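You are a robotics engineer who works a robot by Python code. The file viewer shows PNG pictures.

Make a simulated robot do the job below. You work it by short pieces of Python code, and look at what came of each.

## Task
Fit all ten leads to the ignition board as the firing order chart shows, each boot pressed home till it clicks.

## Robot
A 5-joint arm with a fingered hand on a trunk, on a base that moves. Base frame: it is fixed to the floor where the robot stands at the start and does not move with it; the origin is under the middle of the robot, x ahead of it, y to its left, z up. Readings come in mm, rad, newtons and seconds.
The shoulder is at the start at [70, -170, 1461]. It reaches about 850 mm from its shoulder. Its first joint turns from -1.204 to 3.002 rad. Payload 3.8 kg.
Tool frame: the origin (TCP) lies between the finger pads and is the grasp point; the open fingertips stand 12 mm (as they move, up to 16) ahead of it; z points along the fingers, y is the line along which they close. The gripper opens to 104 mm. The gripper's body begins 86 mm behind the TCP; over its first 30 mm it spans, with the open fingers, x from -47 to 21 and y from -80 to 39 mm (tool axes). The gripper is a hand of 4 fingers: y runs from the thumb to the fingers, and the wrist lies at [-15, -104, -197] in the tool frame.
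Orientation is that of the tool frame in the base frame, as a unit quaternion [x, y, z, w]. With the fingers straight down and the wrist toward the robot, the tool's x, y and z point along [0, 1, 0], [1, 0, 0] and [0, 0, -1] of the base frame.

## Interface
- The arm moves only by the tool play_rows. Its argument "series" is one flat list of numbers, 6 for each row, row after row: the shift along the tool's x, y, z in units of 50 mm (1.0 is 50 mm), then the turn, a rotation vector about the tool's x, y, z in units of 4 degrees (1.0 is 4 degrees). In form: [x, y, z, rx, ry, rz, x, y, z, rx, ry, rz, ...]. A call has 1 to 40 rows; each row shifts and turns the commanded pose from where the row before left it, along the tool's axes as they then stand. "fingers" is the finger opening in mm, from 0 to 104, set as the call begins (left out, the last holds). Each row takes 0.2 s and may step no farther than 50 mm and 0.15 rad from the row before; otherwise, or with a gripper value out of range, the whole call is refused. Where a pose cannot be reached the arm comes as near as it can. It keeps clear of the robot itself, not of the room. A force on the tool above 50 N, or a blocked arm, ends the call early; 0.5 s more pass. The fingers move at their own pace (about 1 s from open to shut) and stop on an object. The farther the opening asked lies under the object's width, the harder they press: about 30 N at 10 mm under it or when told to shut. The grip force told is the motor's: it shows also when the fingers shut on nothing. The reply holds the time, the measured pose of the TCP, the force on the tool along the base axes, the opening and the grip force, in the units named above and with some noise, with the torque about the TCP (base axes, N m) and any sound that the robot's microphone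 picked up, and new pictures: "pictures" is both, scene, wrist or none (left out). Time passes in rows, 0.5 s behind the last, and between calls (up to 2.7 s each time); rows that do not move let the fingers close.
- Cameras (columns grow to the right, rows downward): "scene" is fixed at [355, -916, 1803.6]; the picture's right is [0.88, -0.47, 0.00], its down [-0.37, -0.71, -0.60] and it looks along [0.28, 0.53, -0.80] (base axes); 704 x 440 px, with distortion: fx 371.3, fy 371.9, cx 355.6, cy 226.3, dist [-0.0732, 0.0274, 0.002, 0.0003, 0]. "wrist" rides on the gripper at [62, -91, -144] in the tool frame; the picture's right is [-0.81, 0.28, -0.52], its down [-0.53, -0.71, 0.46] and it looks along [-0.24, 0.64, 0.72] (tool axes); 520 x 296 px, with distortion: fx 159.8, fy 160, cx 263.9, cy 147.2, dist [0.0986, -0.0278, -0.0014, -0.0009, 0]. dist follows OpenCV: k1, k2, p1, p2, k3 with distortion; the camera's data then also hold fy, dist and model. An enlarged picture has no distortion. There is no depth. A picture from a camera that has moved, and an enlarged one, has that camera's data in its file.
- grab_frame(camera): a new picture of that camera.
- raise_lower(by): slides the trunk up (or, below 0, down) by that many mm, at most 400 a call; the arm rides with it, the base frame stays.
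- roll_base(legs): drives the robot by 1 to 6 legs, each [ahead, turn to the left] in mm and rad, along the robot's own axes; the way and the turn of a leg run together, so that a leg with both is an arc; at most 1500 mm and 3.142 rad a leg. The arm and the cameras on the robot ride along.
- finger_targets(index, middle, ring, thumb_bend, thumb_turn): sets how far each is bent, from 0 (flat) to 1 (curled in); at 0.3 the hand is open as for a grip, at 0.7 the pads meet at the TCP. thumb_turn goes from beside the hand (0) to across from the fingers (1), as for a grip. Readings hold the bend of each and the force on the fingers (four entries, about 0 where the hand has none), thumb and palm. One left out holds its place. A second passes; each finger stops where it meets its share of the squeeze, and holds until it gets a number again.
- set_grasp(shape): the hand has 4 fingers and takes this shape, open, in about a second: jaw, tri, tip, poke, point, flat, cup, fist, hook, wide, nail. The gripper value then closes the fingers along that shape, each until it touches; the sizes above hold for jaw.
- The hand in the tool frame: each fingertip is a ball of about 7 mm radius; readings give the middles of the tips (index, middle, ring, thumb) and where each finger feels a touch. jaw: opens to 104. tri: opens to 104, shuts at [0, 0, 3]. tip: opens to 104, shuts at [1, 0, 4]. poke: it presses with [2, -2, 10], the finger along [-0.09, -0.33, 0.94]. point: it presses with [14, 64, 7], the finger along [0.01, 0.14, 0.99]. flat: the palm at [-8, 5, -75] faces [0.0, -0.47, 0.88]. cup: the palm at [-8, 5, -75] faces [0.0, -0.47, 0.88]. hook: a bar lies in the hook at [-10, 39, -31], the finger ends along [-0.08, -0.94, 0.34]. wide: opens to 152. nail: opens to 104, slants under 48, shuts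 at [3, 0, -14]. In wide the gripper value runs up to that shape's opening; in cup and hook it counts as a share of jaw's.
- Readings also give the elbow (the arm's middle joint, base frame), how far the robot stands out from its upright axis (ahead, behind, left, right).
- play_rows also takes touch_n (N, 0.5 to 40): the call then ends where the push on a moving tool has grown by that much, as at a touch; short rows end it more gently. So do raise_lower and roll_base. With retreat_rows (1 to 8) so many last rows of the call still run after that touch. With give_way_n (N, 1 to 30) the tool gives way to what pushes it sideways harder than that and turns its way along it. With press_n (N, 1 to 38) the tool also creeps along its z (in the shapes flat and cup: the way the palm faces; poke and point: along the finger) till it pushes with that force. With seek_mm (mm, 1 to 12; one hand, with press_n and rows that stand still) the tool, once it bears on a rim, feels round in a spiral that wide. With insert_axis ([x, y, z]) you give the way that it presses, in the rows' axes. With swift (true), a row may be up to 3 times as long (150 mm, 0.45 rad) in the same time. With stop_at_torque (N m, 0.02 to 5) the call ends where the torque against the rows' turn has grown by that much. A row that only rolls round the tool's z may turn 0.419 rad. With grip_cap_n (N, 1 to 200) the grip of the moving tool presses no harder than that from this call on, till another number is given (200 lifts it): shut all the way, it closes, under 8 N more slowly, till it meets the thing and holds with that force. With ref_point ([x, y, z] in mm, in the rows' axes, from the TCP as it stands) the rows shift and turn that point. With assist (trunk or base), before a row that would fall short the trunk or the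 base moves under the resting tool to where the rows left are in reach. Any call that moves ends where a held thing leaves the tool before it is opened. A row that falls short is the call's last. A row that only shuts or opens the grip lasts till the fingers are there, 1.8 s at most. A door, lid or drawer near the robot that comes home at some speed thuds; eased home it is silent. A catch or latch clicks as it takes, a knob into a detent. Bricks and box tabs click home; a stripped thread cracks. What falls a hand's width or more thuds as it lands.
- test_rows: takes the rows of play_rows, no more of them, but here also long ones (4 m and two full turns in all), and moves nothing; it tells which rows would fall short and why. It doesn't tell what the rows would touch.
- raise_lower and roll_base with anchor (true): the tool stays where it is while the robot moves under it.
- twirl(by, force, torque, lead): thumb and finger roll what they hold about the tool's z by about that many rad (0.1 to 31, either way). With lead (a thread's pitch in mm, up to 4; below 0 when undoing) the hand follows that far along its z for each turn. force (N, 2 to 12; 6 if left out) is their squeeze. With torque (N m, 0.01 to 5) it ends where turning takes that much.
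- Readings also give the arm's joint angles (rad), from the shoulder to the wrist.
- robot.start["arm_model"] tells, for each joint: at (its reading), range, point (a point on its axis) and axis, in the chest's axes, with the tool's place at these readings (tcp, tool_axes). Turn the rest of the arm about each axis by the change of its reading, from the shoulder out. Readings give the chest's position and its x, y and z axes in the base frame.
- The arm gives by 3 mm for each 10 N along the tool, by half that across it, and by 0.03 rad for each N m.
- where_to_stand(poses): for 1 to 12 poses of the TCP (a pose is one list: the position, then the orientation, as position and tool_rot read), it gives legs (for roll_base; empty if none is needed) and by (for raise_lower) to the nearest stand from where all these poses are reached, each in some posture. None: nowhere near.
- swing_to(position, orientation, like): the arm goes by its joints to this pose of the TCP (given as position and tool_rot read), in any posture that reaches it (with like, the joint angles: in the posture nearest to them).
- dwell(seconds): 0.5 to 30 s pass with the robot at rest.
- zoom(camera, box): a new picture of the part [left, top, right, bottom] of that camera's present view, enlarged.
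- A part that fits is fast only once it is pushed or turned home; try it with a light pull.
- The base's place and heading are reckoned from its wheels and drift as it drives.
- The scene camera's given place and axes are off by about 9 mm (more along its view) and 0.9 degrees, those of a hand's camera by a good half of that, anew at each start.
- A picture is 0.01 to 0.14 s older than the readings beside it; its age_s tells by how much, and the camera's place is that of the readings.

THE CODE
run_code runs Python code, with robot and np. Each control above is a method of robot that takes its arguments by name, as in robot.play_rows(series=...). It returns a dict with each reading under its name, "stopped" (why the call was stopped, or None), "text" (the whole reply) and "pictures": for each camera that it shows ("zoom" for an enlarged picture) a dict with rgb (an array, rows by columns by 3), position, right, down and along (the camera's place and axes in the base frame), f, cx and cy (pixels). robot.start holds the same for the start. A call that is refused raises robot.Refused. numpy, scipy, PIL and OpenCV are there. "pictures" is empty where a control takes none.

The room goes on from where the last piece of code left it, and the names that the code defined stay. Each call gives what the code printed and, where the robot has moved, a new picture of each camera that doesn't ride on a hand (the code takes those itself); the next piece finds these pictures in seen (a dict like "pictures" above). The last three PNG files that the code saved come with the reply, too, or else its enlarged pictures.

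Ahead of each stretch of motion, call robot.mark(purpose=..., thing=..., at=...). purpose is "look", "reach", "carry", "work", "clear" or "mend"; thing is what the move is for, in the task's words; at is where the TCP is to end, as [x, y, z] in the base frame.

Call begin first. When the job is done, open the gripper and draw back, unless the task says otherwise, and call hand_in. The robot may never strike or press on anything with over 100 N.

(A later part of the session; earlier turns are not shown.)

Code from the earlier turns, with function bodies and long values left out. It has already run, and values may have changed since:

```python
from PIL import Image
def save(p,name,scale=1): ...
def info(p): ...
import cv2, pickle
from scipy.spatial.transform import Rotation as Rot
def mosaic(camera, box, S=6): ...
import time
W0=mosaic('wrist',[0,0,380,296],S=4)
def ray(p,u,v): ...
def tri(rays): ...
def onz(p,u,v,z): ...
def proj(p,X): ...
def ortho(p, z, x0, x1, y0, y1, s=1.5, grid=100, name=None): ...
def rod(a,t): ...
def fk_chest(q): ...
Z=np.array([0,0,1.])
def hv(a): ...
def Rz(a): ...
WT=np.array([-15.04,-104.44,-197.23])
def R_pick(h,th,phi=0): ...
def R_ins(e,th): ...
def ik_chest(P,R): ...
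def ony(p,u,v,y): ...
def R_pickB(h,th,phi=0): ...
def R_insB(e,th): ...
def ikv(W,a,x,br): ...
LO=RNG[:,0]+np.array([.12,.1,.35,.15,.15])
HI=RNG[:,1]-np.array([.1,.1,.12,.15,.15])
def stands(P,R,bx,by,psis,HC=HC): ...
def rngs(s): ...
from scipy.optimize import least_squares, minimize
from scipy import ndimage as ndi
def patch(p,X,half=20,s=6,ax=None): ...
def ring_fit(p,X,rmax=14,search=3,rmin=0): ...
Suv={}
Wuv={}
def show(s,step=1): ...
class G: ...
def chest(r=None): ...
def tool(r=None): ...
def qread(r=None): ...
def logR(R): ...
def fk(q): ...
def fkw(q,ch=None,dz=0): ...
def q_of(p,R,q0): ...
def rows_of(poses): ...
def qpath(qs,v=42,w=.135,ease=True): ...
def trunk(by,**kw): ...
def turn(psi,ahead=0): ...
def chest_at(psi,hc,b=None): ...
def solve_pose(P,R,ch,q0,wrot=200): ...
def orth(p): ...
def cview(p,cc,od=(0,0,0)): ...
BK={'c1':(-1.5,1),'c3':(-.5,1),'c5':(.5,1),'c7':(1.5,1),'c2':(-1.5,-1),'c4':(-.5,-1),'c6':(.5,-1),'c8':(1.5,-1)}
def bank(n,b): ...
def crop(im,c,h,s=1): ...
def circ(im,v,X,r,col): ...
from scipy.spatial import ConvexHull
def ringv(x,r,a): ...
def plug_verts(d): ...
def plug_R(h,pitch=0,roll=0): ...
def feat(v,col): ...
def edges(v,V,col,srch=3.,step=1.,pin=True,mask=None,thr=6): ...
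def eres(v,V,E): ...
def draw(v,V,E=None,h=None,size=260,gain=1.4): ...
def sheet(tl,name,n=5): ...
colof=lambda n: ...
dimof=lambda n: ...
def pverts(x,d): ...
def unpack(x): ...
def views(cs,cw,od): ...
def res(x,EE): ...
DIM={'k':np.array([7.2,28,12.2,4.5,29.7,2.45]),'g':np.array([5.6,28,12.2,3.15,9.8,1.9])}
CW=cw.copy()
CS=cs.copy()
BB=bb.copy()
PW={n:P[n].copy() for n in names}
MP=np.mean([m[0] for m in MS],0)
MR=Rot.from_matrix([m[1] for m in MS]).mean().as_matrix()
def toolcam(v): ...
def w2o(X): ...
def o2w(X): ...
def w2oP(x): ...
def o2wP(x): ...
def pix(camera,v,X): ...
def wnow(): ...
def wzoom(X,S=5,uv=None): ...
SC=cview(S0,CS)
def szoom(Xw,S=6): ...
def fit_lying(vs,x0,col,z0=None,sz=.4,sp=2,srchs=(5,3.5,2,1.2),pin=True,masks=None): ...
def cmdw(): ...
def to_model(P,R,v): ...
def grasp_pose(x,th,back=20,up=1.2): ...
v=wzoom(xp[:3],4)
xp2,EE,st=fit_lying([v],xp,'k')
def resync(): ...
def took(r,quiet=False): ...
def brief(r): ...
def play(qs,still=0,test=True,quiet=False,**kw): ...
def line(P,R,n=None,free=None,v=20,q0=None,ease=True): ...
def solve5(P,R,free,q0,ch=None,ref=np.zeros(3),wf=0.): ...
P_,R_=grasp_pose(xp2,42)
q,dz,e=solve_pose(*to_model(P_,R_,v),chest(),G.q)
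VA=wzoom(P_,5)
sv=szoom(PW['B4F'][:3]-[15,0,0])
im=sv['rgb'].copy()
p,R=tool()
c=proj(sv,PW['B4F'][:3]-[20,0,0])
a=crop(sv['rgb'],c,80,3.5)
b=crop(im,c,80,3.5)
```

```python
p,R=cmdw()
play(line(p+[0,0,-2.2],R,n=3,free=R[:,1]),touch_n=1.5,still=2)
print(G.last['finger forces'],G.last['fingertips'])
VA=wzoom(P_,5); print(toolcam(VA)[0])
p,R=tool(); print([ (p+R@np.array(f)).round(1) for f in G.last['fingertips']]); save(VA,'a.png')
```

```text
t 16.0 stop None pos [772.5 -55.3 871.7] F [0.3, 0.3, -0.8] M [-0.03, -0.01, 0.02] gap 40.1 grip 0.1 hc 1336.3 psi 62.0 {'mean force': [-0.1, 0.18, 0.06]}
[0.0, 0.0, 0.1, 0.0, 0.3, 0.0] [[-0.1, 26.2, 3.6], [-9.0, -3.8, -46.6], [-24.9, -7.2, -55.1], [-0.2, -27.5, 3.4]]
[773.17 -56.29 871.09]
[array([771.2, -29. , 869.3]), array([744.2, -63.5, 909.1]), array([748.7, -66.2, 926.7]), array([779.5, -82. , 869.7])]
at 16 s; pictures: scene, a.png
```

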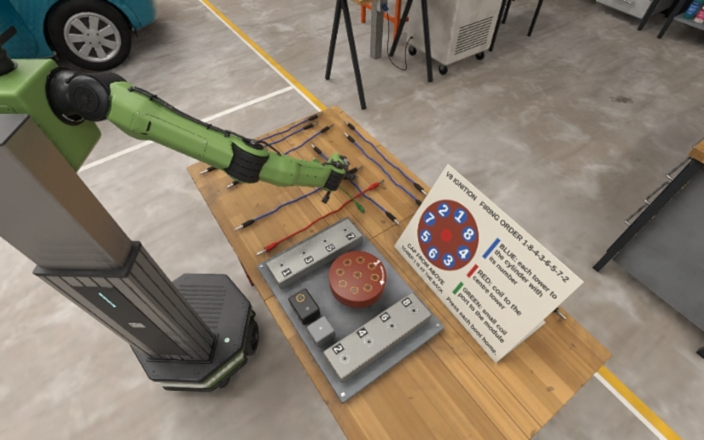

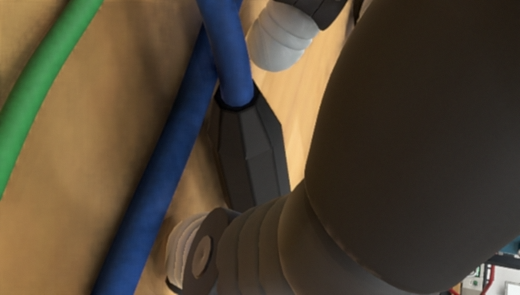

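```python
UVG=pix('wrist',wnow(),tool()[0]+tool()[1]@np.array([0,0,2.]))
VA=wzoom(None,5,UVG); SA=szoom(PW['B4F'][:3]-[15,0,0])
play([],still=2,fingers=0); print(G.last['text'])
VB=wzoom(None,5,UVG); SB=szoom(PW['B4F'][:3]-[15,0,0]); c=proj(SB,PW['B4F'][:3]-[20,0,0])
g=lambda im:np.clip(255*(im/255.)**.65,0,255).astype(np.uint8)
Image.fromarray(np.vstack([np.hstack([g(VA['rgb']),g(VB['rgb'])]),np.hstack([crop(SA['rgb'],c,80,3.25)[100:420],crop(SB['rgb'],c,80,3.25)[100:420]])])).save('a.png')
```

```text
t 17.3 stop None pos [772.4 -55.2 871.9] F [-0.5, 0.0, 1.3] M [0.04, 0.03, 0.01] gap 10.0 grip 9.8 hc 1336.3 psi 62.0 {'mean force': [-0.08, 0.06, 0.5], 'touch': [[0.7, 11.1, 7.2], None, None, [-0.7, -9.1, 2.8]]}
time_s: 17.3
position: [772.4, -55.2, 871.9]
tool_rot: [-0.071, 0.907, 0.032, 0.414]
wrist_force: [-0.5, 0.0, 1.3]
mean force: [-0.08, 0.06, 0.5]
moment: [0.04, 0.03, 0.01]
finger_gap: 10.0
finger_force: 9.8
shape: tip
bend: [0.64, 0.93, 0.95, 0.64, 1.0]
finger forces: [2.3, 0.0, 0.1, 0.1, 1.2, 0.0]
fingertips: [[-0.3, 11.5, 5.3], [-9.0, -3.8, -46.6], [-24.9, -7.2, -55.1], [-0.3, -15.6, 2.8]]
touch: [[0.7, 11.1, 7.2], -, -, [-0.7, -9.1, 2.8]]
joint angles: [-0.494, 1.1, 0.0, 0.843, 0.0, 0.592, 0.079]
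elbow: [426.8, -201.1, 1188.0]
joints allow a turn about the tool's z of: [0.0, 0.0]
trunk travel left (down, up): [-788.0, 152.0]
robot x, y, heading: [-1.4, 3.2, 1.086]
stands out: [344.0, 272.0, 309.0, 732.0]
chest position: [-0.1, -1.4, 1336.3]
chest axes: [[0.4701, 0.8826, 0.0001], [-0.8826, 0.4701, 0.0], [0.0, -0.0001, 1.0]]
at 17 s; pictures: scene, a.png
```

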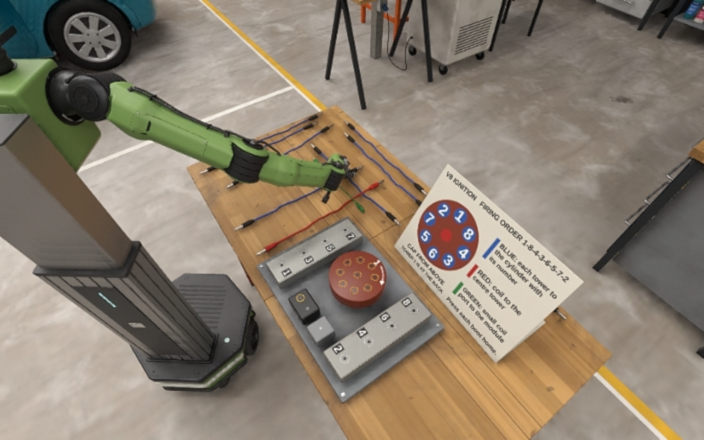

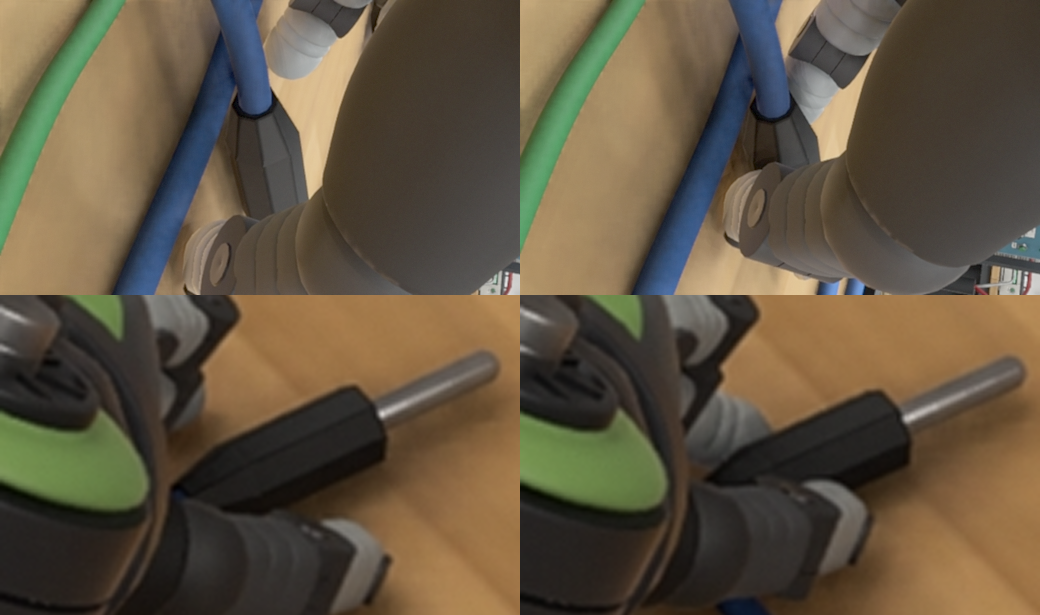

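```python
robot.mark(purpose='carry',thing='blue lead, first boot to cylinder 7',at=[627,-322,945])
p,R=cmdw()
qs=line(p+[-12,0,70],R,n=6,free=R[:,1]); print(qs[-1], np.degrees(np.arcsin(-fkw(qs[-1])[1][2,2])))
play([G.q]+qpath(qs,v=20),still=2); print(G.last['finger forces'],G.last['fingertips'],G.last['bend'])
VC=wzoom(None,5,UVG); X=o2w(tool()[0]); SCc=szoom(X); c=proj(SCc,X)
Image.fromarray(np.hstack([g(VC['rgb']),crop(SCc['rgb'],c,80,3.25)[100:100+VC['rgb'].shape[0]]])).save('a.png')
```

```text
[-0.83  1.47  0.9   0.78  0.72] 65.90610346954102
t 19.2 stop None pos [760.1 -56.5 940.3] F [0.1, 0.0, 0.2] M [-0.03, -0.03, 0.0] gap 11.0 grip 13.6 hc 1334.3 psi 62.0 {'mean force': [-0.22, -0.3, -0.42], 'touch': [[0.1, 5.6, 2.5], None, None, [0.4, -8.2, 2.4]]}
[13.2, 0.0, 0.0, 0.1, 12.9, 0.1] [[1.5, 10.1, 3.6], [-9.0, -1.8, -58.5], [-25.8, -5.2, -65.2], [0.3, -14.5, 2.7]] [0.67, 1.0, 1.0, 0.64, 1.0]
at 19 s; pictures: scene, a.png
```

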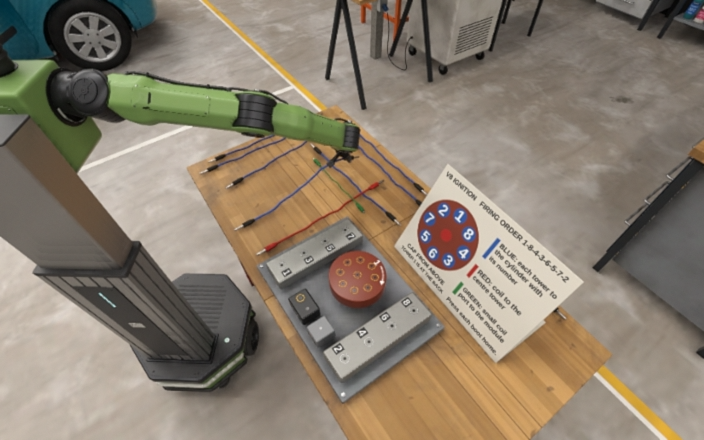

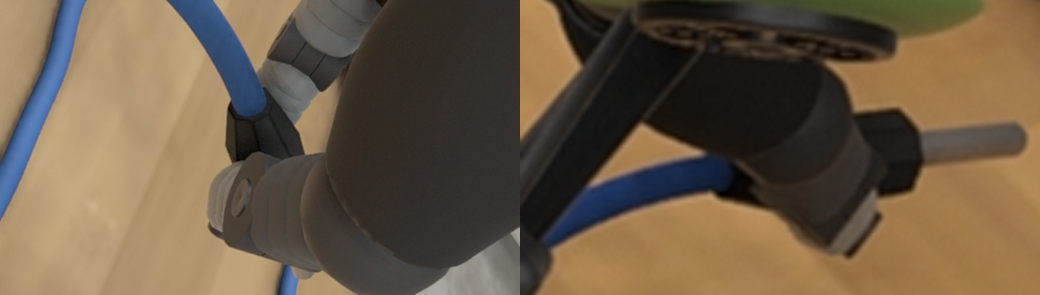

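```python
UVH=np.array([265.,184.])
def hzoom():
    p=robot.zoom(camera='wrist',box=[222,160,308.7,209.3])['pictures']['zoom']; p=cview(p,CW); p['r']=G.last; p['cache']={}; return p
print(UVG)
VD=wzoom(None,6,UVG+[2,6]); print(VD['f'],VD['cx'],VD['cy'],VD['rgb'].shape)
pc,Rc=toolcam(VD); x=xp2
# plug as it lay, in the tool frame at the grasp
pg,Rg=toolcam(VB); Tp=(Rg.T@(x[:3]+[0,0,-1.3]-pg),Rg.T@plug_R(*x[3:6])); print(Tp)
V=(plug_verts(DIM['k'])@Tp[1].T+Tp[0])@Rc.T+pc
im=cv2.resize(g(VD['rgb']),None,fx=2,fy=2,interpolation=cv2.INTER_CUBIC); q=proj(VD,V)*2+.5
for a in (q[:24],q[24:]): cv2.polylines(im,[(a[ConvexHull(a).vertices]*16).astype(np.int32)],True,(0,255,255),1,cv2.LINE_AA,4)
Image.fromarray(im).save('a.png')
```

```text
[260.81 175.06]
966.0 266.2 -54.9 (295, 520, 3)
(array([-13.47,  -1.07,  18.59]), array([[-0.63, -0.08, -0.77],
       [ 0.  ,  0.99, -0.11],
       [ 0.78, -0.07, -0.63]]))
at 19 s; pictures: a.png
```

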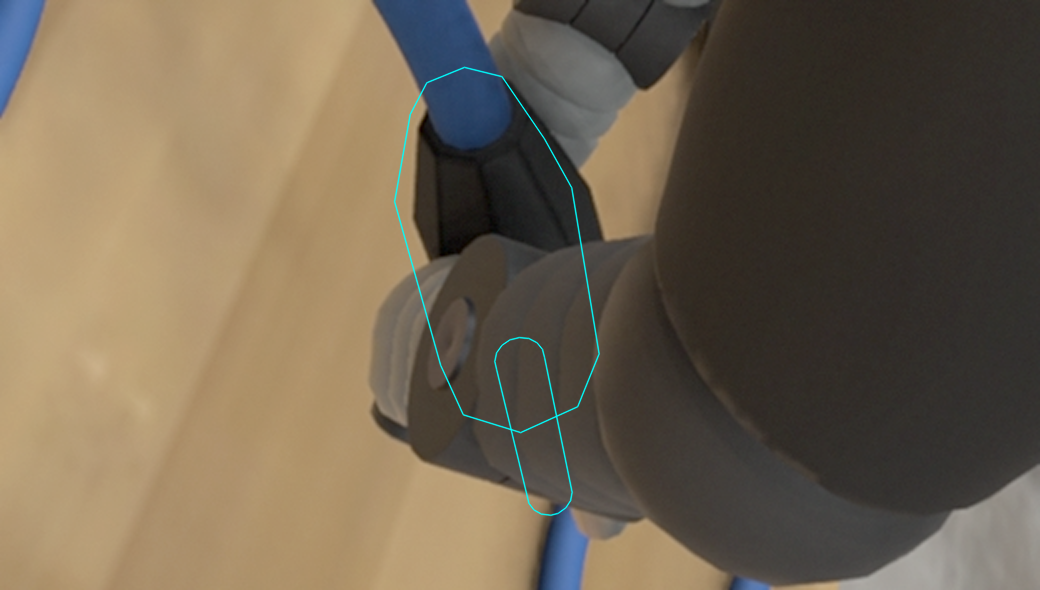

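```python
CT=cview(dict(position=MP,right=MR[:,0],down=MR[:,1],along=MR[:,2],f=1,cx=0,cy=0),CW)   # wrist camera in the tool frame
def intool(v):
    q=dict(v); q.update({a:CT[a] for a in ('position','right','down','along')}); return q
_th=np.array([(370,300),(395,268),(440,254),(462,252),(490,232),(550,247),(655,233),(665,150),(720,-50),(1200,-50),(1200,700),(780,590),(700,563),(642,522),(600,513),(412,460),(368,410)],float)
THN=((_th-.5)/2-[VD['cx'],VD['cy']])/VD['f']; TH0=proj(CT,np.array(G.last['fingertips'][3]))
def thumb_poly(v): return ((THN+(proj(CT,np.array(v['r']['fingertips'][3]))-TH0))*v['f']+[v['cx'],v['cy']]).astype(np.float32)
def hand_R(y):  # y: x,y,z of the boot's front, theta, yaw, roll (deg)
    t=np.radians(y[3]); a=np.array([-np.sin(t),0,np.cos(t)]); b=np.array([0,1.,0]); A=np.stack([a,b,np.cross(a,b)],1)
    return A@Rz(np.radians(y[4]))@rod(np.array([1.,0,0]),np.radians(y[5]))
A32=np.arange(32)*np.pi/16
def hverts(y,d): return plug_verts(d)@hand_R(y).T+y[:3]
def hring(y,d): return ringv(-d[1]-d[2],3.5 if d[0]>6.5 else 2.2,A32)@hand_R(y).T+y[:3]
def scan(F,c,n,L,signed=True):
    ss=np.arange(-L,L+.01,.25); pts=c+ss[:,None]*n
    if pts.min()<1 or pts[:,0].max()>F.shape[1]-2 or pts[:,1].max()>F.shape[0]-2: return None,None,None
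    if F.ndim==2: gr=np.gradient(ndi.gaussian_filter1d(ndi.map_coordinates(F,[pts[:,1],pts[:,0]],order=1),2),.25)
    else: gr=np.linalg.norm([np.gradient(ndi.gaussian_filter1d(ndi.map_coordinates(F[...,i],[pts[:,1],pts[:,0]],order=1),2),.25) for i in range(3)],axis=0)
    return ss,pts,gr
def hedges(v,y,col,srch):
    d=DIM['g' if col=='g' else 'k']; V=hverts(y,d); tp=thumb_poly(v); inth=lambda c,m:cv2.pointPolygonTest(tp,(float(c[0]),float(c[1])),True)>-m
    E=edges(v,V,col,srch=srch,step=.4,pin=False,mask=lambda c:inth(c,4),thr=3)
    q=proj(v,V); ppm=v['f']/200; I=cv2.GaussianBlur(v['rgb'].astype(np.float32),(0,0),.6); C3=np.sqrt(I+5)*16
    hp=ConvexHull(q[24:]).vertices+24; P2=[]
    for i,j in zip(hp,np.roll(hp,-1)):
        e=q[j]-q[i]; L=np.linalg.norm(e); n=np.array([e[1],-e[0]])/L; m=max(1,int(L/1.5))
        for t in (np.arange(m)+.5)/m:
            c=q[i]+t*e
            if inth(c,2) or (i<40 and j<40) or np.linalg.norm(c-q[-16:].mean(0))>9*ppm: continue
            ss,pts,gr=scan(C3,c,n,srch*ppm)
            if ss is None: continue
            gr=gr*np.array([not inth(x,1.5) for x in pts]); b=np.argmax(gr*(1-.5*(ss/ss[-1])**2))
            if gr[b]>3 and 0<b<len(ss)-1 and gr[b-1]>0 and gr[b+1]>0: P2.append([i,j,*pts[b],ppm])
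    R3=[]
    if col=='k':
        F=-(I[...,2]-I[...,0])*3; qr=proj(v,hring(y,d)); cen=qr.mean(0); fw=q[:8].mean(0)-cen; fw/=np.linalg.norm(fw); hr=ConvexHull(qr).vertices
        for i,j in zip(hr,np.roll(hr,-1)):
            e=qr[j]-qr[i]; n=np.array([e[1],-e[0]])/np.linalg.norm(e)
            if n@fw<.15: continue
            ss,pts,gr=scan(F,(qr[i]+qr[j])/2,n,srch*ppm*1.2)
            if ss is None: continue
            b=np.argmax(gr)
            if gr[b]>8 and 0<b<len(ss)-1: R3.append([i,j,*pts[b],ppm])
    return E,np.array(P2).reshape(-1,5),np.array(R3).reshape(-1,5)
def fit_hand(v,y0,col,srchs=(4,3,2,1,.7),tip=None,name='h.png',extra=None):
    v=intool(v); d=DIM['g' if col=='g' else 'k']; y=np.array(y0,float); ft=np.array(v['r']['fingertips']); mid=(ft[0]+ft[3])/2
    def pri(y):
        a=hand_R(y)[:,0]; c=y[:3]+a*((mid-y[:3])@a); r=[(c[1]-mid[1]-YOFF)/.3,y[5]/8,y[4]/6,(y[3]-y0[3])/20,np.linalg.norm((c-mid)[[0,2]])/3]
        if tip is not None: r+=list((proj(v,y[:3]+a*(d[4]-d[5]))-tip)/.5)
        return np.array(r)
    for srch in srchs:
        E,P2,R3=hedges(v,y,col,srch)
        if tip is not None: P2=P2[:0]
        def f(y):
            V=hverts(y,d); return np.r_[eres(v,V,E)/1.5,eres(v,V,P2),eres(v,hring(y,d),R3)]
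        def gg(y):
            r=f(y); fs=srch; return np.r_[np.sign(r)*fs*np.sqrt(np.log1p((r/fs)**2)),pri(y),extra(y) if extra else []]
        y=least_squares(gg,y).x
    a=hand_R(y)[:,0]; r=f(y); tipT=y[:3]+a*d[4]
    print('in hand',y,'tip',tipT,'grip at %.1f'%(-(mid-y[:3])@a),'n',len(E),len(P2),len(R3),'res %.2f'%np.median(abs(r)))
    if name:
        im=cv2.resize(g(v['rgb']),None,fx=2,fy=2,interpolation=cv2.INTER_CUBIC); q=proj(v,hverts(y,d))*2+.5
        for b in (q[:24],q[24:],proj(v,hring(y,d))*2+.5): cv2.polylines(im,[(b[ConvexHull(b).vertices]*16).astype(np.int32)],True,(0,255,255),1,cv2.LINE_AA,4)
        for x in np.vstack([E,P2,R3])[:,2:4]*2+.5: im[int(round(x[1])),int(round(x[0]))]=(255,255,0)
        G.him=im[:,300:800]; Image.fromarray(G.him).save(name)
    return y
YOFF=0
y0=np.array([-14.5,-2,17,44,0,0]); YH=fit_hand(VD,y0,'k')
pc,Rc=toolcam(VD); Vw=np.array([o2w(x) for x in hverts(YH,DIM['k'])@Rc.T+pc])
sheet([draw(SCc,Vw,size=500)],'a.png')
```

```text
in hand [-16.14  -2.57  15.43  43.38  -0.96   2.55] tip [-36.53  -3.07  37.01] grip at 20.6 n 76 21 15 res 0.13
at 19 s; pictures: h.png, a.png
```

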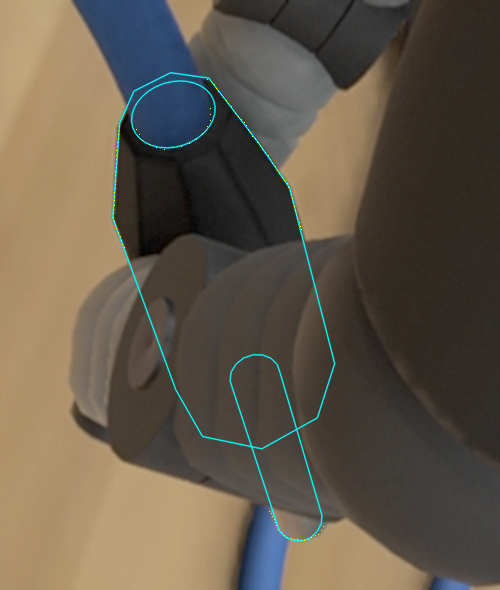

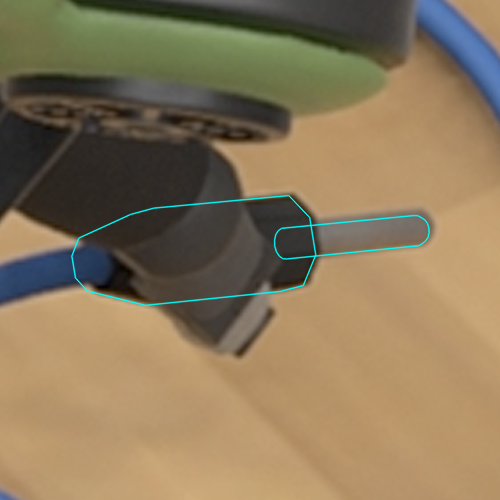

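```python
SOCK={n:bank(n,BB) for n in BK}
def cap_pts(z): return {n:onz(SC,*Suv[n],z) for n in ['C','T1','T8','T4','T3','T6','T5','T7','T2']}
W0c=cview(W0,CW)
for n in ('coilS','mod'): SOCK[n]=tri([ray(SC,*Suv[n]),ray(W0c,*Wuv[n])])[0]; print(n,SOCK[n])
SOCK['coil']=onz(SC,*Suv['coil'],SOCK['coilS'][2])
Bi=Rz(-BB[3]/1000)
for z in (920,925,930,935,940):
    cp=cap_pts(z); print(z,Bi@(cp['C']-BB[:3]),np.mean([np.linalg.norm(cp[n]-cp['C']) for n in cp if n!='C']))
for n in ('coil','coilS','mod'): print(n,Bi@(SOCK[n]-BB[:3]))
print({n:SOCK[n].round(1).tolist() for n in SOCK})
psis=np.arange(20,96,3); HC2=np.arange(1100,1481,5.)
for P_ in ([615,-50],[520,-50]):
  for h in (60,80,95,110,125):
    for th in (42,50):
        s=stands(np.array([*P_,874.]),R_pick(h,th),0,0,psis,HC2); print(P_,h,th,[(int(a[0]),int(a[1])) for a in s if a[2][0]<2])
```

```text
coilS [ 429.92 -497.42  922.81]
mod [ 438.05 -560.84  922.62]
920 [49.34 13.17 -2.96] 47.48064424410191
925 [47.68 10.81  2.04] 47.20886500837524
930 [46.03  8.45  7.04] 46.937085772648544
935 [44.37  6.09 12.04] 46.66530653692189
940 [42.71  3.73 17.04] 46.393527301195206
coil [-111.88   40.03   -0.15]
coilS [-111.81    4.01   -0.15]
mod [-111.82  -59.94   -0.34]
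{'c1': [417.6, -346.8, 923.0], 'c3': [486.9, -337.9, 923.0], 'c5': [556.3, -329.0, 923.0], 'c7': [625.7, -320.1, 923.0], 'c2': [457.0, -654.2, 923.0], 'c4': [526.4, -645.3, 923.0], 'c6': [595.7, -636.4, 923.0], 'c8': [665.1, -627.5, 923.0], 'coilS': [429.9, -497.4, 922.8], 'mod': [438.1, -560.8, 922.6], 'coil': [425.3, -461.7, 922.8]}
[615, -50] 60 42 [(38, 1141), (41, 1177), (44, 1205), (53, 1266), (56, 1281), (59, 1294), (62, 1306), (65, 1316), (68, 1324), (71, 1331), (74, 1336), (77, 1340), (80, 1341)]
[615, -50] 60 50 [(38, 1145), (41, 1181), (44, 1209), (47, 1233), (59, 1296), (62, 1307), (65, 1317), (68, 1325), (71, 1332), (74, 1337), (77, 1341), (80, 1343), (83, 1344), (86, 1341)]
[615, -50] 80 42 [(44, 1133), (47, 1162), (50, 1185), (53, 1203)]
[615, -50] 80 50 [(41, 1119), (44, 1155), (47, 1182), (50, 1202)]
[615, -50] 95 42 [(47, 1114)]
[615, -50] 95 50 []
[615, -50] 110 42 []
[615, -50] 110 50 []
[615, -50] 125 42 []
[615, -50] 125 50 []
[520, -50] 60 42 [(29, 1150), (32, 1188), (35, 1218), (50, 1314), (53, 1327), (56, 1339), (71, 1388), (74, 1395), (77, 1402), (80, 1408), (83, 1413), (86, 1417), (89, 1419)]
[520, -50] 60 50 [(29, 1153), (32, 1192), (35, 1223), (38, 1248), (41, 1269), (89, 1420), (92, 1422), (95, 1422)]
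[520, -50] 80 42 [(32, 1132), (35, 1172), (38, 1202), (41, 1225)]
[520, -50] 80 50 [(32, 1152), (35, 1190), (38, 1219)]
[520, -50] 95 42 [(35, 1143), (38, 1178)]
[520, -50] 95 50 [(32, 1134), (35, 1177)]
[520, -50] 110 42 []
[520, -50] 110 50 []
[520, -50] 125 42 []
[520, -50] 125 50 []
at 19 s; pictures: none, as the robot has not moved
```

```python
Bm=Rz(BB[3]/1000)
def brd(u,v,z=923.): return np.r_[(BB[:3]+Bm@np.array([u,v,0.]))[:2],z+(BB[2]-923)]
SOCK={n:brd(BK[n][0]*70,BK[n][1]*155) for n in BK}
SOCK.update(coil=brd(-112,40),coilS=brd(-112,4),mod=brd(-112,-60),C=brd(40,0,948))
for i,n in enumerate(['T1','T8','T4','T3','T6','T5','T7','T2']): SOCK[n]=brd(40+46*np.cos(i*np.pi/4),-46*np.sin(i*np.pi/4),948)
print({n:(onz(SC,*Suv[n],SOCK[n][2])-SOCK[n])[:2].round(2).tolist() for n in SOCK})
def held(y,col='k'):
    a=hand_R(y)[:,0]; return y[:3]+a*DIM['g' if col=='g' else 'k'][4],a
def e_of(R): return np.degrees(np.arctan2(R[1,2]+R[1,0],R[0,2]+R[0,0]))
def solve_tip(X,tip,a,q0,ch=None,e=None,down=-Z,wa=200):
    """pin tip at X, pin along `down`; with e given the trunk height is free"""
    ch=ch or chest()
    def f(x):
        p,R=fkw(x[:5],ch,x[5]); r=np.r_[p+R@tip-X,wa*(R@a-down)]
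        return np.r_[r,x[5]] if e is None else np.r_[r,3*((e_of(R)-e+180)%360-180)]
    s=least_squares(f,np.r_[q0,0.],x_scale=[1,1,1,1,1,300]); return s.x[:5],s.x[5],e_of(fkw(s.x[:5],ch)[1]),np.abs(s.fun).max()
tip,ax=held(YH)
qg=np.array([-.6,1.2,1.,.5,2.2])
for psi in (30,34,38,42):
    for e in (60,75,90):
        q,dz,ee,err=solve_tip(w2o(SOCK['c7']),tip,ax,qg,chest_at(psi,1400),e=e); q2,_,e2,err2=solve_tip(w2o(SOCK['c7'])+[0,0,40],tip,ax,q,chest_at(psi,1400+dz))
        print(psi,e,q,round(1400+dz),round(err,2),'e at +40: %.0f'%e2,round(err2,2))
ch=chest_at(38,1400); q=qg
for X in ([620,-310,970],[590,-240,1030],[570,-140,1100],[600,-50,1190],[600,-50,1260]):
    q,_,ee,err=solve_tip(np.array(X,float),tip,ax,q,ch); print(X,q,round(ee),round(err,2))
```

```text
{'c1': [0.13, 0.02], 'c3': [0.02, -0.03], 'c5': [-0.07, -0.13], 'c7': [-0.09, -0.12], 'c2': [0.03, 0.1], 'c4': [0.02, 0.06], 'c6': [-0.02, 0.06], 'c8': [-0.05, 0.03], 'coil': [0.1, -0.03], 'coilS': [0.15, -0.04], 'mod': [0.14, -0.05], 'C': [0.07, -0.02], 'T1': [-0.04, 0.02], 'T8': [-0.01, 0.06], 'T4': [0.0, 0.03], 'T3': [0.06, -0.06], 'T6': [0.09, -0.05], 'T5': [0.09, -0.06], 'T7': [0.09, -0.03], 'T2': [0.02, 0.01]}
30 60 [-0.46  1.01  1.2   0.07  2.16] 1456 0.0 e at +40: 70 0.0
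30 75 [-0.59  1.22  1.18  0.34  2.24] 1398 0.0 e at +40: 86 0.0
30 90 [-0.65  1.38  1.08  0.66  2.25] 1341 0.0 e at +40: 99 0.0
34 60 [-0.38  0.89  0.94  0.23  2.06] 1506 0.0 e at +40: 67 0.0
34 75 [-0.56  1.12  1.03  0.43  2.17] 1433 0.0 e at +40: 85 0.0
34 90 [-0.64  1.29  0.97  0.72  2.2 ] 1370 0.0 e at +40: 99 0.0
38 60 [-0.28  0.81  0.65  0.4   2.  ] 1541 0.0 e at +40: 67 0.0
38 75 [-0.52  1.03  0.86  0.53  2.12] 1463 0.0 e at +40: 84 0.0
38 90 [-0.63  1.2   0.84  0.8   2.16] 1395 0.0 e at +40: 98 0.0
42 60 [-0.2   0.78  0.38  0.57  1.98] 1557 0.0 e at +40: 69 0.0
42 75 [-0.47  0.96  0.66  0.65  2.09] 1485 0.0 e at +40: 83 0.0
42 90 [-0.61  1.13  0.69  0.88  2.12] 1414 0.0 e at +40: 98 0.0
[620, -310, 970] [-0.69  1.3   0.79  1.01  2.13] 102 0.0
[590, -240, 1030] [-0.8   1.53  0.93  1.26  2.  ] 131 0.0
[570, -140, 1100] [-0.82  1.83  1.13  1.38  1.92] 159 0.0
[600, -50, 1190] [-0.58  1.94  1.3   1.2   2.24] 152 0.0
[600, -50, 1260] [-0.49  2.02  1.23  1.37  2.31] 156 0.0
at 19 s; pictures: none, as the robot has not moved
```

```python
ch=chest_at(62,1404); q=np.array([-.8,1.6,1.1,1.2,2.1])
for X in ([640,-50,1150],[620,-40,1250]):
    qh,_,ee,err=solve_tip(np.array(X,float),tip,ax,q,ch); print(X,qh,round(ee),round(err,2))
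def preview(qs,ch=None,step=2,a=None):
    ch=ch or chest()
    for q in list(qs[::step])+[qs[-1]]:
        p,R=fkw(q,ch); _,_,pts,_=fk_chest(q); print('  tcp',p.round(),'wrist',(p+R@WT).round(),'cam',(p+R@MP).round(),'elbow',(ch[0]+ch[1]@pts[2]).round(),'pin',(R@(ax if a is None else a)))
path=qpath([qh]); print(len(path)); preview(path,ch)
```

```text
[640, -50, 1150] [-0.9   1.69  0.53  1.89  1.85] 176 0.0
[620, -40, 1250] [-1.15  1.97  0.29  2.39  1.47] -151 4.11
11
  tcp [ 755.  -55. 1022.] wrist [ 720. -172. 1209.] cam [ 665. -167. 1133.] elbow [ 481. -176. 1365.] pin [ 0.89  0.16 -0.43]
  tcp [ 731.  -51. 1072.] wrist [ 750. -168. 1262.] cam [ 679. -170. 1199.] elbow [ 495. -153. 1388.] pin [ 0.75  0.24 -0.62]
  tcp [ 700.  -48. 1131.] wrist [ 774. -151. 1315.] cam [ 691. -163. 1272.] elbow [ 506. -125. 1406.] pin [ 0.55  0.26 -0.79]
  tcp [ 668.  -46. 1193.] wrist [ 792. -123. 1363.] cam [ 702. -145. 1342.] elbow [ 514.  -96. 1419.] pin [ 0.33  0.21 -0.92]
  tcp [ 639.  -42. 1259.] wrist [ 802.  -87. 1406.] cam [ 713. -118. 1408.] elbow [ 519.  -66. 1428.] pin [ 0.11  0.1  -0.99]
  tcp [ 623.  -39. 1302.] wrist [ 805.  -61. 1430.] cam [ 719.  -95. 1447.] elbow [ 521.  -47. 1432.] pin [-0.02  0.   -1.  ]
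  tcp [ 623.  -39. 1302.] wrist [ 805.  -61. 1430.] cam [ 719.  -95. 1447.] elbow [ 521.  -47. 1432.] pin [-0.02  0.   -1.  ]
at 19 s; pictures: none, as the robot has not moved
```

```python
def solve_pos(X,qref,ch=None,ref=np.zeros(3),w=np.array([1,1,1,1,3.])):
    ch=ch or chest()
    def f(q):
        p,R=fkw(q,ch); return np.r_[p+R@ref-X,w*(q-qref)]
    s=least_squares(f,np.clip(qref,LO+1e-3,HI-1e-3),bounds=(LO,HI)); return s.x
trunk(70)
qm=solve_pos(np.array([690,-55,1130.]),np.array([-.7,1.5,1.2,.7,.7])); qh=solve_pos(np.array([615,-45,1320.]),np.array([-.6,1.5,1.4,.7,.7])); print(qm,qh)
path=qpath([qm,qh],v=36); preview(path,step=3)
play(path,still=3); print(G.last['finger forces'],G.last['fingertips'])
VD=wzoom(None,6,UVG+[2,6]); YH2=fit_hand(VD,YH,'k')
w=robot.grab_frame(camera='wrist')['pictures']['wrist']; z=robot.zoom(camera='scene',box=[170,0,450,260])['pictures']['zoom']; save(z,'a.png'); save(w,'w.png',1.5)
```

```text
t 20.6 stop None pos [ 760.3  -57.6 1009.6] F [-0.6, -0.8, 0.4] M [0.03, -0.02, -0.01] gap 11.0 grip 13.4 hc 1407.1 psi 62.0 {'touch': [[0.6, 5.5, 2.6], None, None, [-0.3, -9.3, 1.7]]}
[-0.84  1.58  0.59  1.67  0.72] [-0.45  1.57  0.52  1.86  2.73]
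  tcp [ 755.  -55. 1019.] wrist [ 717. -175. 1204.] cam [ 663. -170. 1126.] elbow [ 480. -182. 1363.] pin [ 0.9   0.18 -0.41]
  tcp [ 714.  -49. 1090.] wrist [ 747. -191. 1260.] cam [ 681. -195. 1193.] elbow [ 490. -166. 1379.] pin [ 0.71  0.47 -0.52]
  tcp [ 676.  -56. 1153.] wrist [ 762. -202. 1299.] cam [ 679. -208. 1253.] elbow [ 494. -159. 1387.] pin [ 0.52  0.53 -0.67]
  tcp [ 665.  -46. 1184.] wrist [ 766. -200. 1312.] cam [ 674. -191. 1294.] elbow [ 495. -158. 1389.] pin [ 0.36  0.39 -0.85]
  tcp [ 660.  -32. 1216.] wrist [ 769. -195. 1322.] cam [ 679. -170. 1334.] elbow [ 495. -157. 1391.] pin [ 0.13  0.26 -0.96]
  tcp [ 659.  -17. 1250.] wrist [ 772. -191. 1333.] cam [ 696. -149. 1370.] elbow [ 496. -156. 1392.] pin [-0.16  0.19 -0.97]
  tcp [ 663.   -2. 1284.] wrist [ 775. -186. 1343.] cam [ 721. -132. 1398.] elbow [ 496. -155. 1394.] pin [-0.45  0.16 -0.88]
  tcp [ 664.    0. 1289.] wrist [ 775. -186. 1344.] cam [ 725. -130. 1401.] elbow [ 496. -155. 1394.] pin [-0.49  0.16 -0.86]
t 25.6 stop None pos [ 664.1    2.5 1289.4] F [0.7, 0.5, -1.0] M [-0.03, -0.02, -0.03] gap 10.8 grip 13.8 hc 1407.1 psi 62.0 {'mean force': [-0.1, -0.09, -0.57], 'touch': [[1.4, 5.7, 3.3], None, None, [0.9, -9.1, 1.8]]}
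[12.0, 0.0, 0.1, 0.1, 12.0, 0.0] [[1.5, 10.1, 3.6], [-9.0, -1.3, -59.4], [-25.3, -3.0, -65.6], [0.9, -13.9, 2.3]]
in hand [-14.46  -3.26  16.92  40.56  -3.8    0.22] tip [-33.73  -5.23  39.43] grip at 20.8 n 48 35 0 res 0.84
at 27 s; pictures: scene, h.png, a.png, w.png
```

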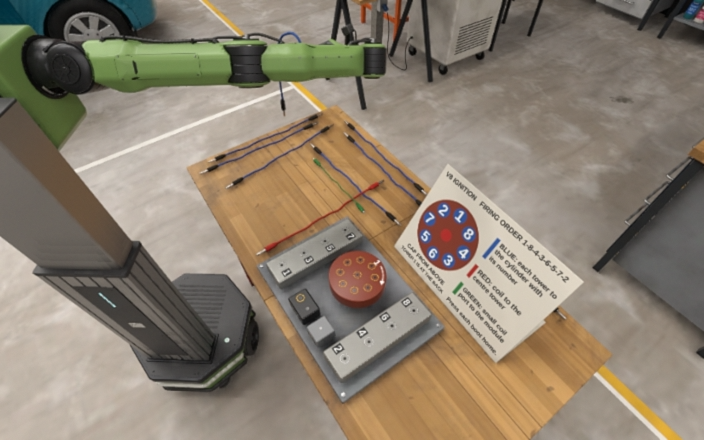

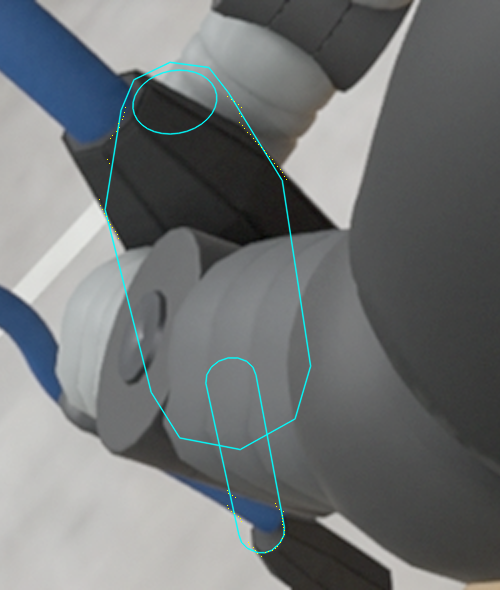

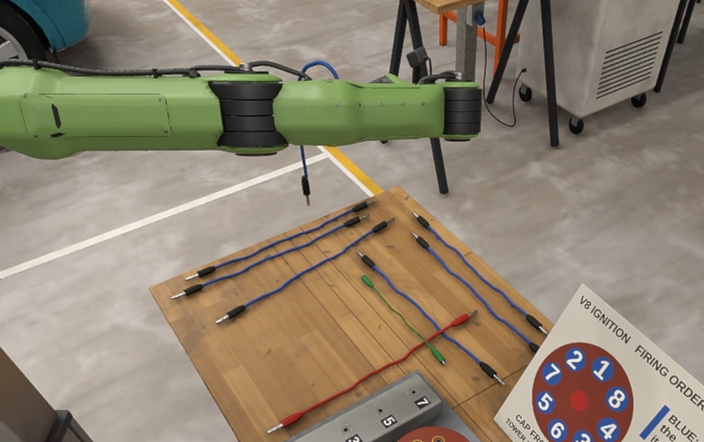

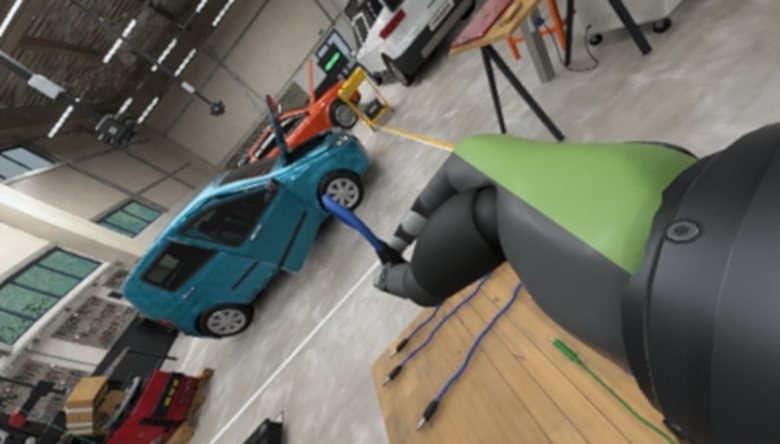

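```python
def y_from(th,back=20.6,c=np.array([-1.,-2.2,1.5]),yaw=0):
    y=np.array([0,0,0,th,yaw,0.]); y[:3]=c+hand_R(y)[:,0]*back; return y
def fit_boot(v,y0,col,name='h.png'):
    return fit_hand(v,y0,col,name=name)
ims=[]
for th in (65,80):
    _h=hedges
    def hedges(v,y,col,srch,_h=_h):
        E,P2,R3=_h(v,y,col,srch); return E,P2[:0],R3
    y=fit_hand(VD,y_from(th),'k'); ims.append(G.him); hedges=_h
YH2=y
Image.fromarray(np.hstack(ims)).save('h.png')
z=robot.zoom(camera='wrist',box=[180,110,330,240])['pictures']['zoom']; save(z,'w.png',1.5); ZW=cview(z,CW)
z=robot.zoom(camera='scene',box=[240,0,360,125])['pictures']['zoom']; save(z,'a.png',1.3); ZSs=cview(z,CS)
print([ (r.get('mean force')) for r in G.log if 'mean force' in r]); print(tool()[1].T@-Z)
```

```text
in hand [-22.07  -2.12   5.3   69.93  -0.79   2.01] tip [-49.96  -2.53  15.49] grip at 22.7 n 83 0 15 res 0.10
in hand [-22.06  -2.12   5.24  69.97  -0.76   1.51] tip [-49.97  -2.51  15.42] grip at 22.6 n 83 0 15 res 0.10
[[-0.06, 0.19, 0.02], [-0.1, 0.18, 0.06], [-0.08, 0.06, 0.5], [-0.22, -0.3, -0.42], [-0.1, -0.09, -0.57]]
[-0.95  0.13  0.28]
at 30 s; pictures: h.png, w.png, a.png
```

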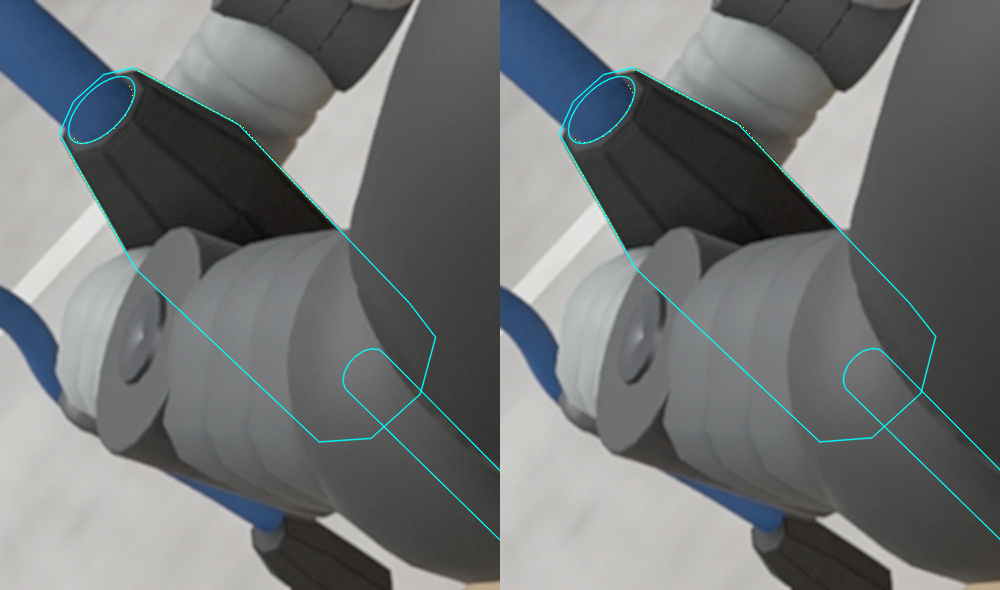

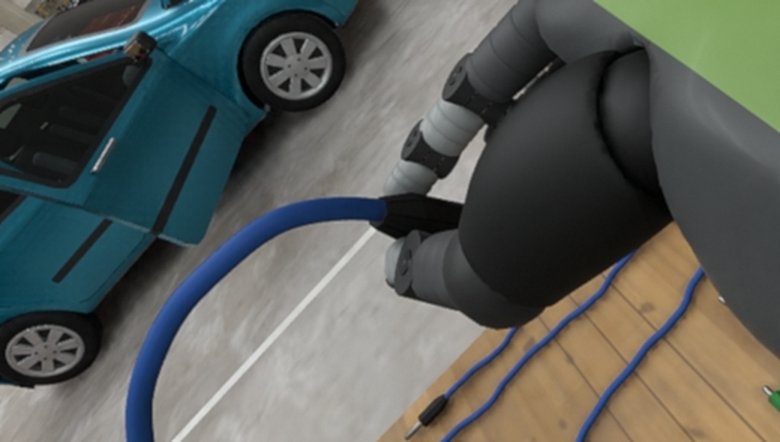

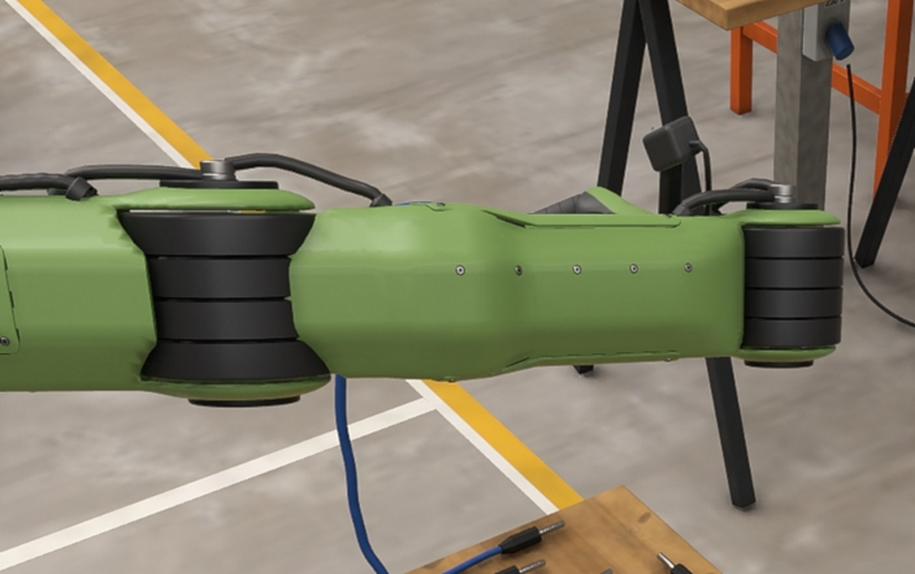

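```python
VD=wzoom(None,4,UVG+[-8,6]); Image.fromarray(g(VD['rgb'])).resize((780,442)).save('h.png')
z=robot.zoom(camera='scene',box=[200,20,420,220])['pictures']['zoom']; save(z,'a.png',1.3); ZSs=cview(z,CS)
z=robot.zoom(camera='wrist',box=[130,100,400,296])['pictures']['zoom']; save(z,'w.png',1.8); ZW=cview(z,CW)
```

```text
at 33 s; pictures: h.png, a.png, w.png
```

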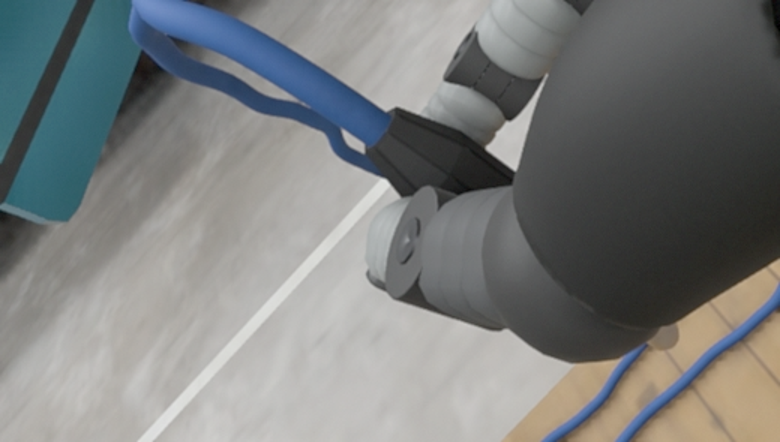

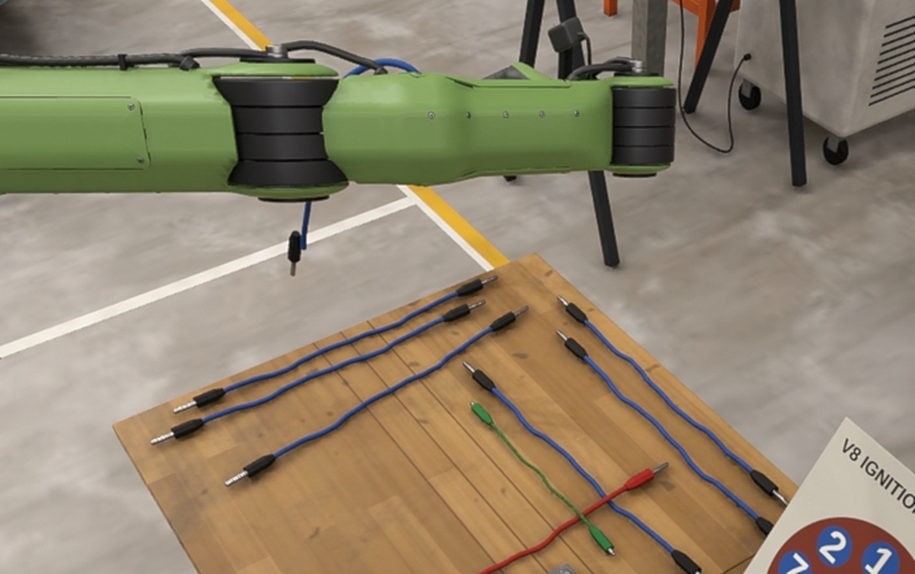

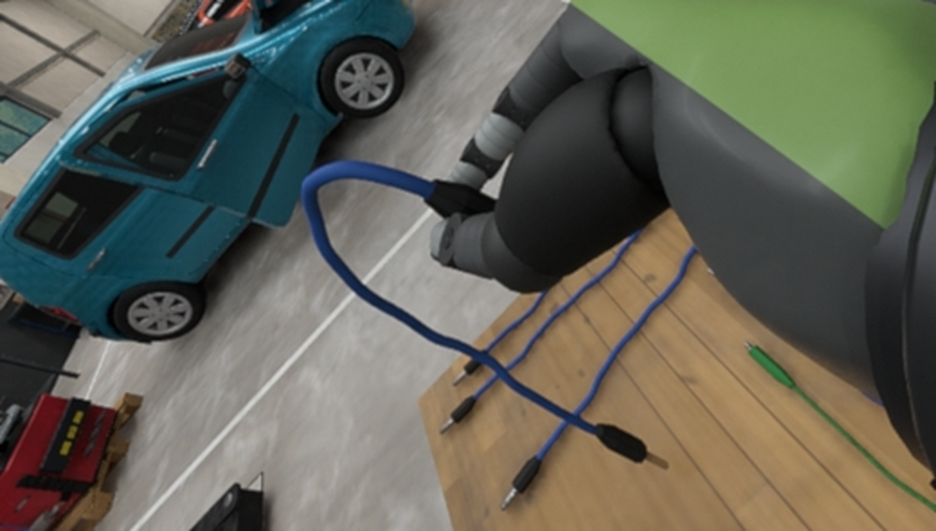

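```python
ims=[];ts=[]
for i in range(18):
    z=robot.zoom(camera='wrist',box=[150,110,400,296]); ims.append(cv2.resize(g(z['pictures']['zoom']['rgb']),(260,148),interpolation=cv2.INTER_AREA)); ts.append(time.time())
print(np.diff(ts), {a:b for a,b in z.items() if a!='pictures'})
sheet(ims,'a.png',6)
```

```text
[0.55 0.47 0.47 0.46 0.44 0.44 0.45 0.48 0.45 0.47 0.5  0.44 0.48 0.49 0.46 0.5  0.42] {'stopped': None, 'text': '1.66 times; it has an f, cx and cy of its own', '1.66 times; it has an f, cx and cy of its own': ''}
at 38 s; pictures: a.png
```

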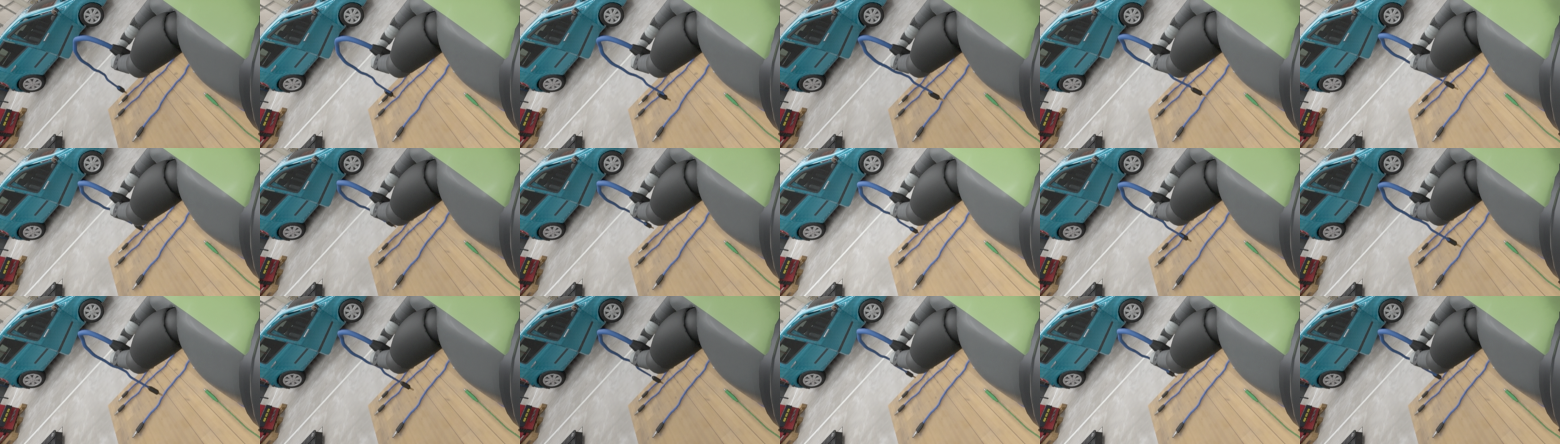

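```python
took(robot.dwell(seconds=.5))
for psi in (36,40,44):
    qv,_,ee,err=solve_tip(w2o(SOCK['c7'])+[0,0,60],tip,ax,qg,chest_at(psi,1407)); print(psi,qv,round(ee),err,fkw(qv)[0])
qv,_,ee,err=solve_tip(w2o(SOCK['c7'])+[0,0,60],tip,ax,qg,chest_at(40,1407))
qa=solve_pos(np.array([715,-75,1170.]),np.array([-.6,1.4,.6,1.4,2.2])); print(qa,fkw(qa)[0])
path=qpath([qa,qv],v=25,w=.08); print(len(path)); preview(path)
```

```text
t 41.8 stop None pos [ 664.     2.6 1289.3] F [-0.3, -0.5, -0.3] M [-0.02, -0.05, 0.02] gap 10.9 grip 13.2 hc 1407.1 psi 62.0 {'mean force': [0.12, -0.05, -0.64], 'touch': [[2.0, 7.2, 1.0], None, None, [1.4, -7.7, 0.2]]}
36 [-0.67  1.33  0.85  0.93  2.17] 98 8.616792790405725e-06 [ 703.64   -4.51 1034.83]
40 [-0.68  1.3   0.7   1.08  2.14] 102 8.616792790405725e-06 [ 701.54  -53.38 1034.82]
44 [-0.68  1.25  0.55  1.21  2.11] 105 8.616792790405725e-06 [ 696.09 -102.02 1034.81]
[-0.65  1.47  0.39  1.56  2.2 ] [ 715.  -75. 1170.]
15
  tcp [ 667.   -2. 1284.] wrist [ 775. -189. 1343.] cam [ 723. -133. 1399.] elbow [ 496. -155. 1394.] pin [-0.46  0.16 -0.87]
  tcp [ 679.  -21. 1262.] wrist [ 770. -210. 1339.] cam [ 714. -150. 1385.] elbow [ 495. -157. 1389.] pin [-0.33  0.16 -0.93]
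  tcp [ 692.  -41. 1232.] wrist [ 764. -230. 1327.] cam [ 704. -166. 1363.] elbow [ 492. -162. 1382.] pin [-0.19  0.13 -0.97]
  tcp [ 705.  -62. 1194.] wrist [ 754. -249. 1308.] cam [ 694. -180. 1333.] elbow [ 488. -169. 1371.] pin [-0.06  0.08 -0.99]
  tcp [ 720.  -81. 1153.] wrist [ 742. -264. 1280.] cam [ 687. -189. 1296.] elbow [ 481. -178. 1357.] pin [ 0.02  0.03 -1.  ]
  tcp [ 720.  -79. 1106.] wrist [ 727. -260. 1237.] cam [ 678. -181. 1251.] elbow [ 472. -188. 1341.] pin [ 0.03  0.   -1.  ]
  tcp [ 711.  -66. 1061.] wrist [ 710. -247. 1193.] cam [ 665. -165. 1208.] elbow [ 463. -198. 1327.] pin [ 0.02 -0.   -1.  ]
  tcp [ 702.  -53. 1035.] wrist [ 696. -234. 1166.] cam [ 655. -151. 1181.] elbow [ 456. -203. 1317.] pin [-0.  0. -1.]
  tcp [ 702.  -53. 1035.] wrist [ 696. -234. 1166.] cam [ 655. -151. 1181.] elbow [ 456. -203. 1317.] pin [-0.  0. -1.]
at 42 s; pictures: scene
```

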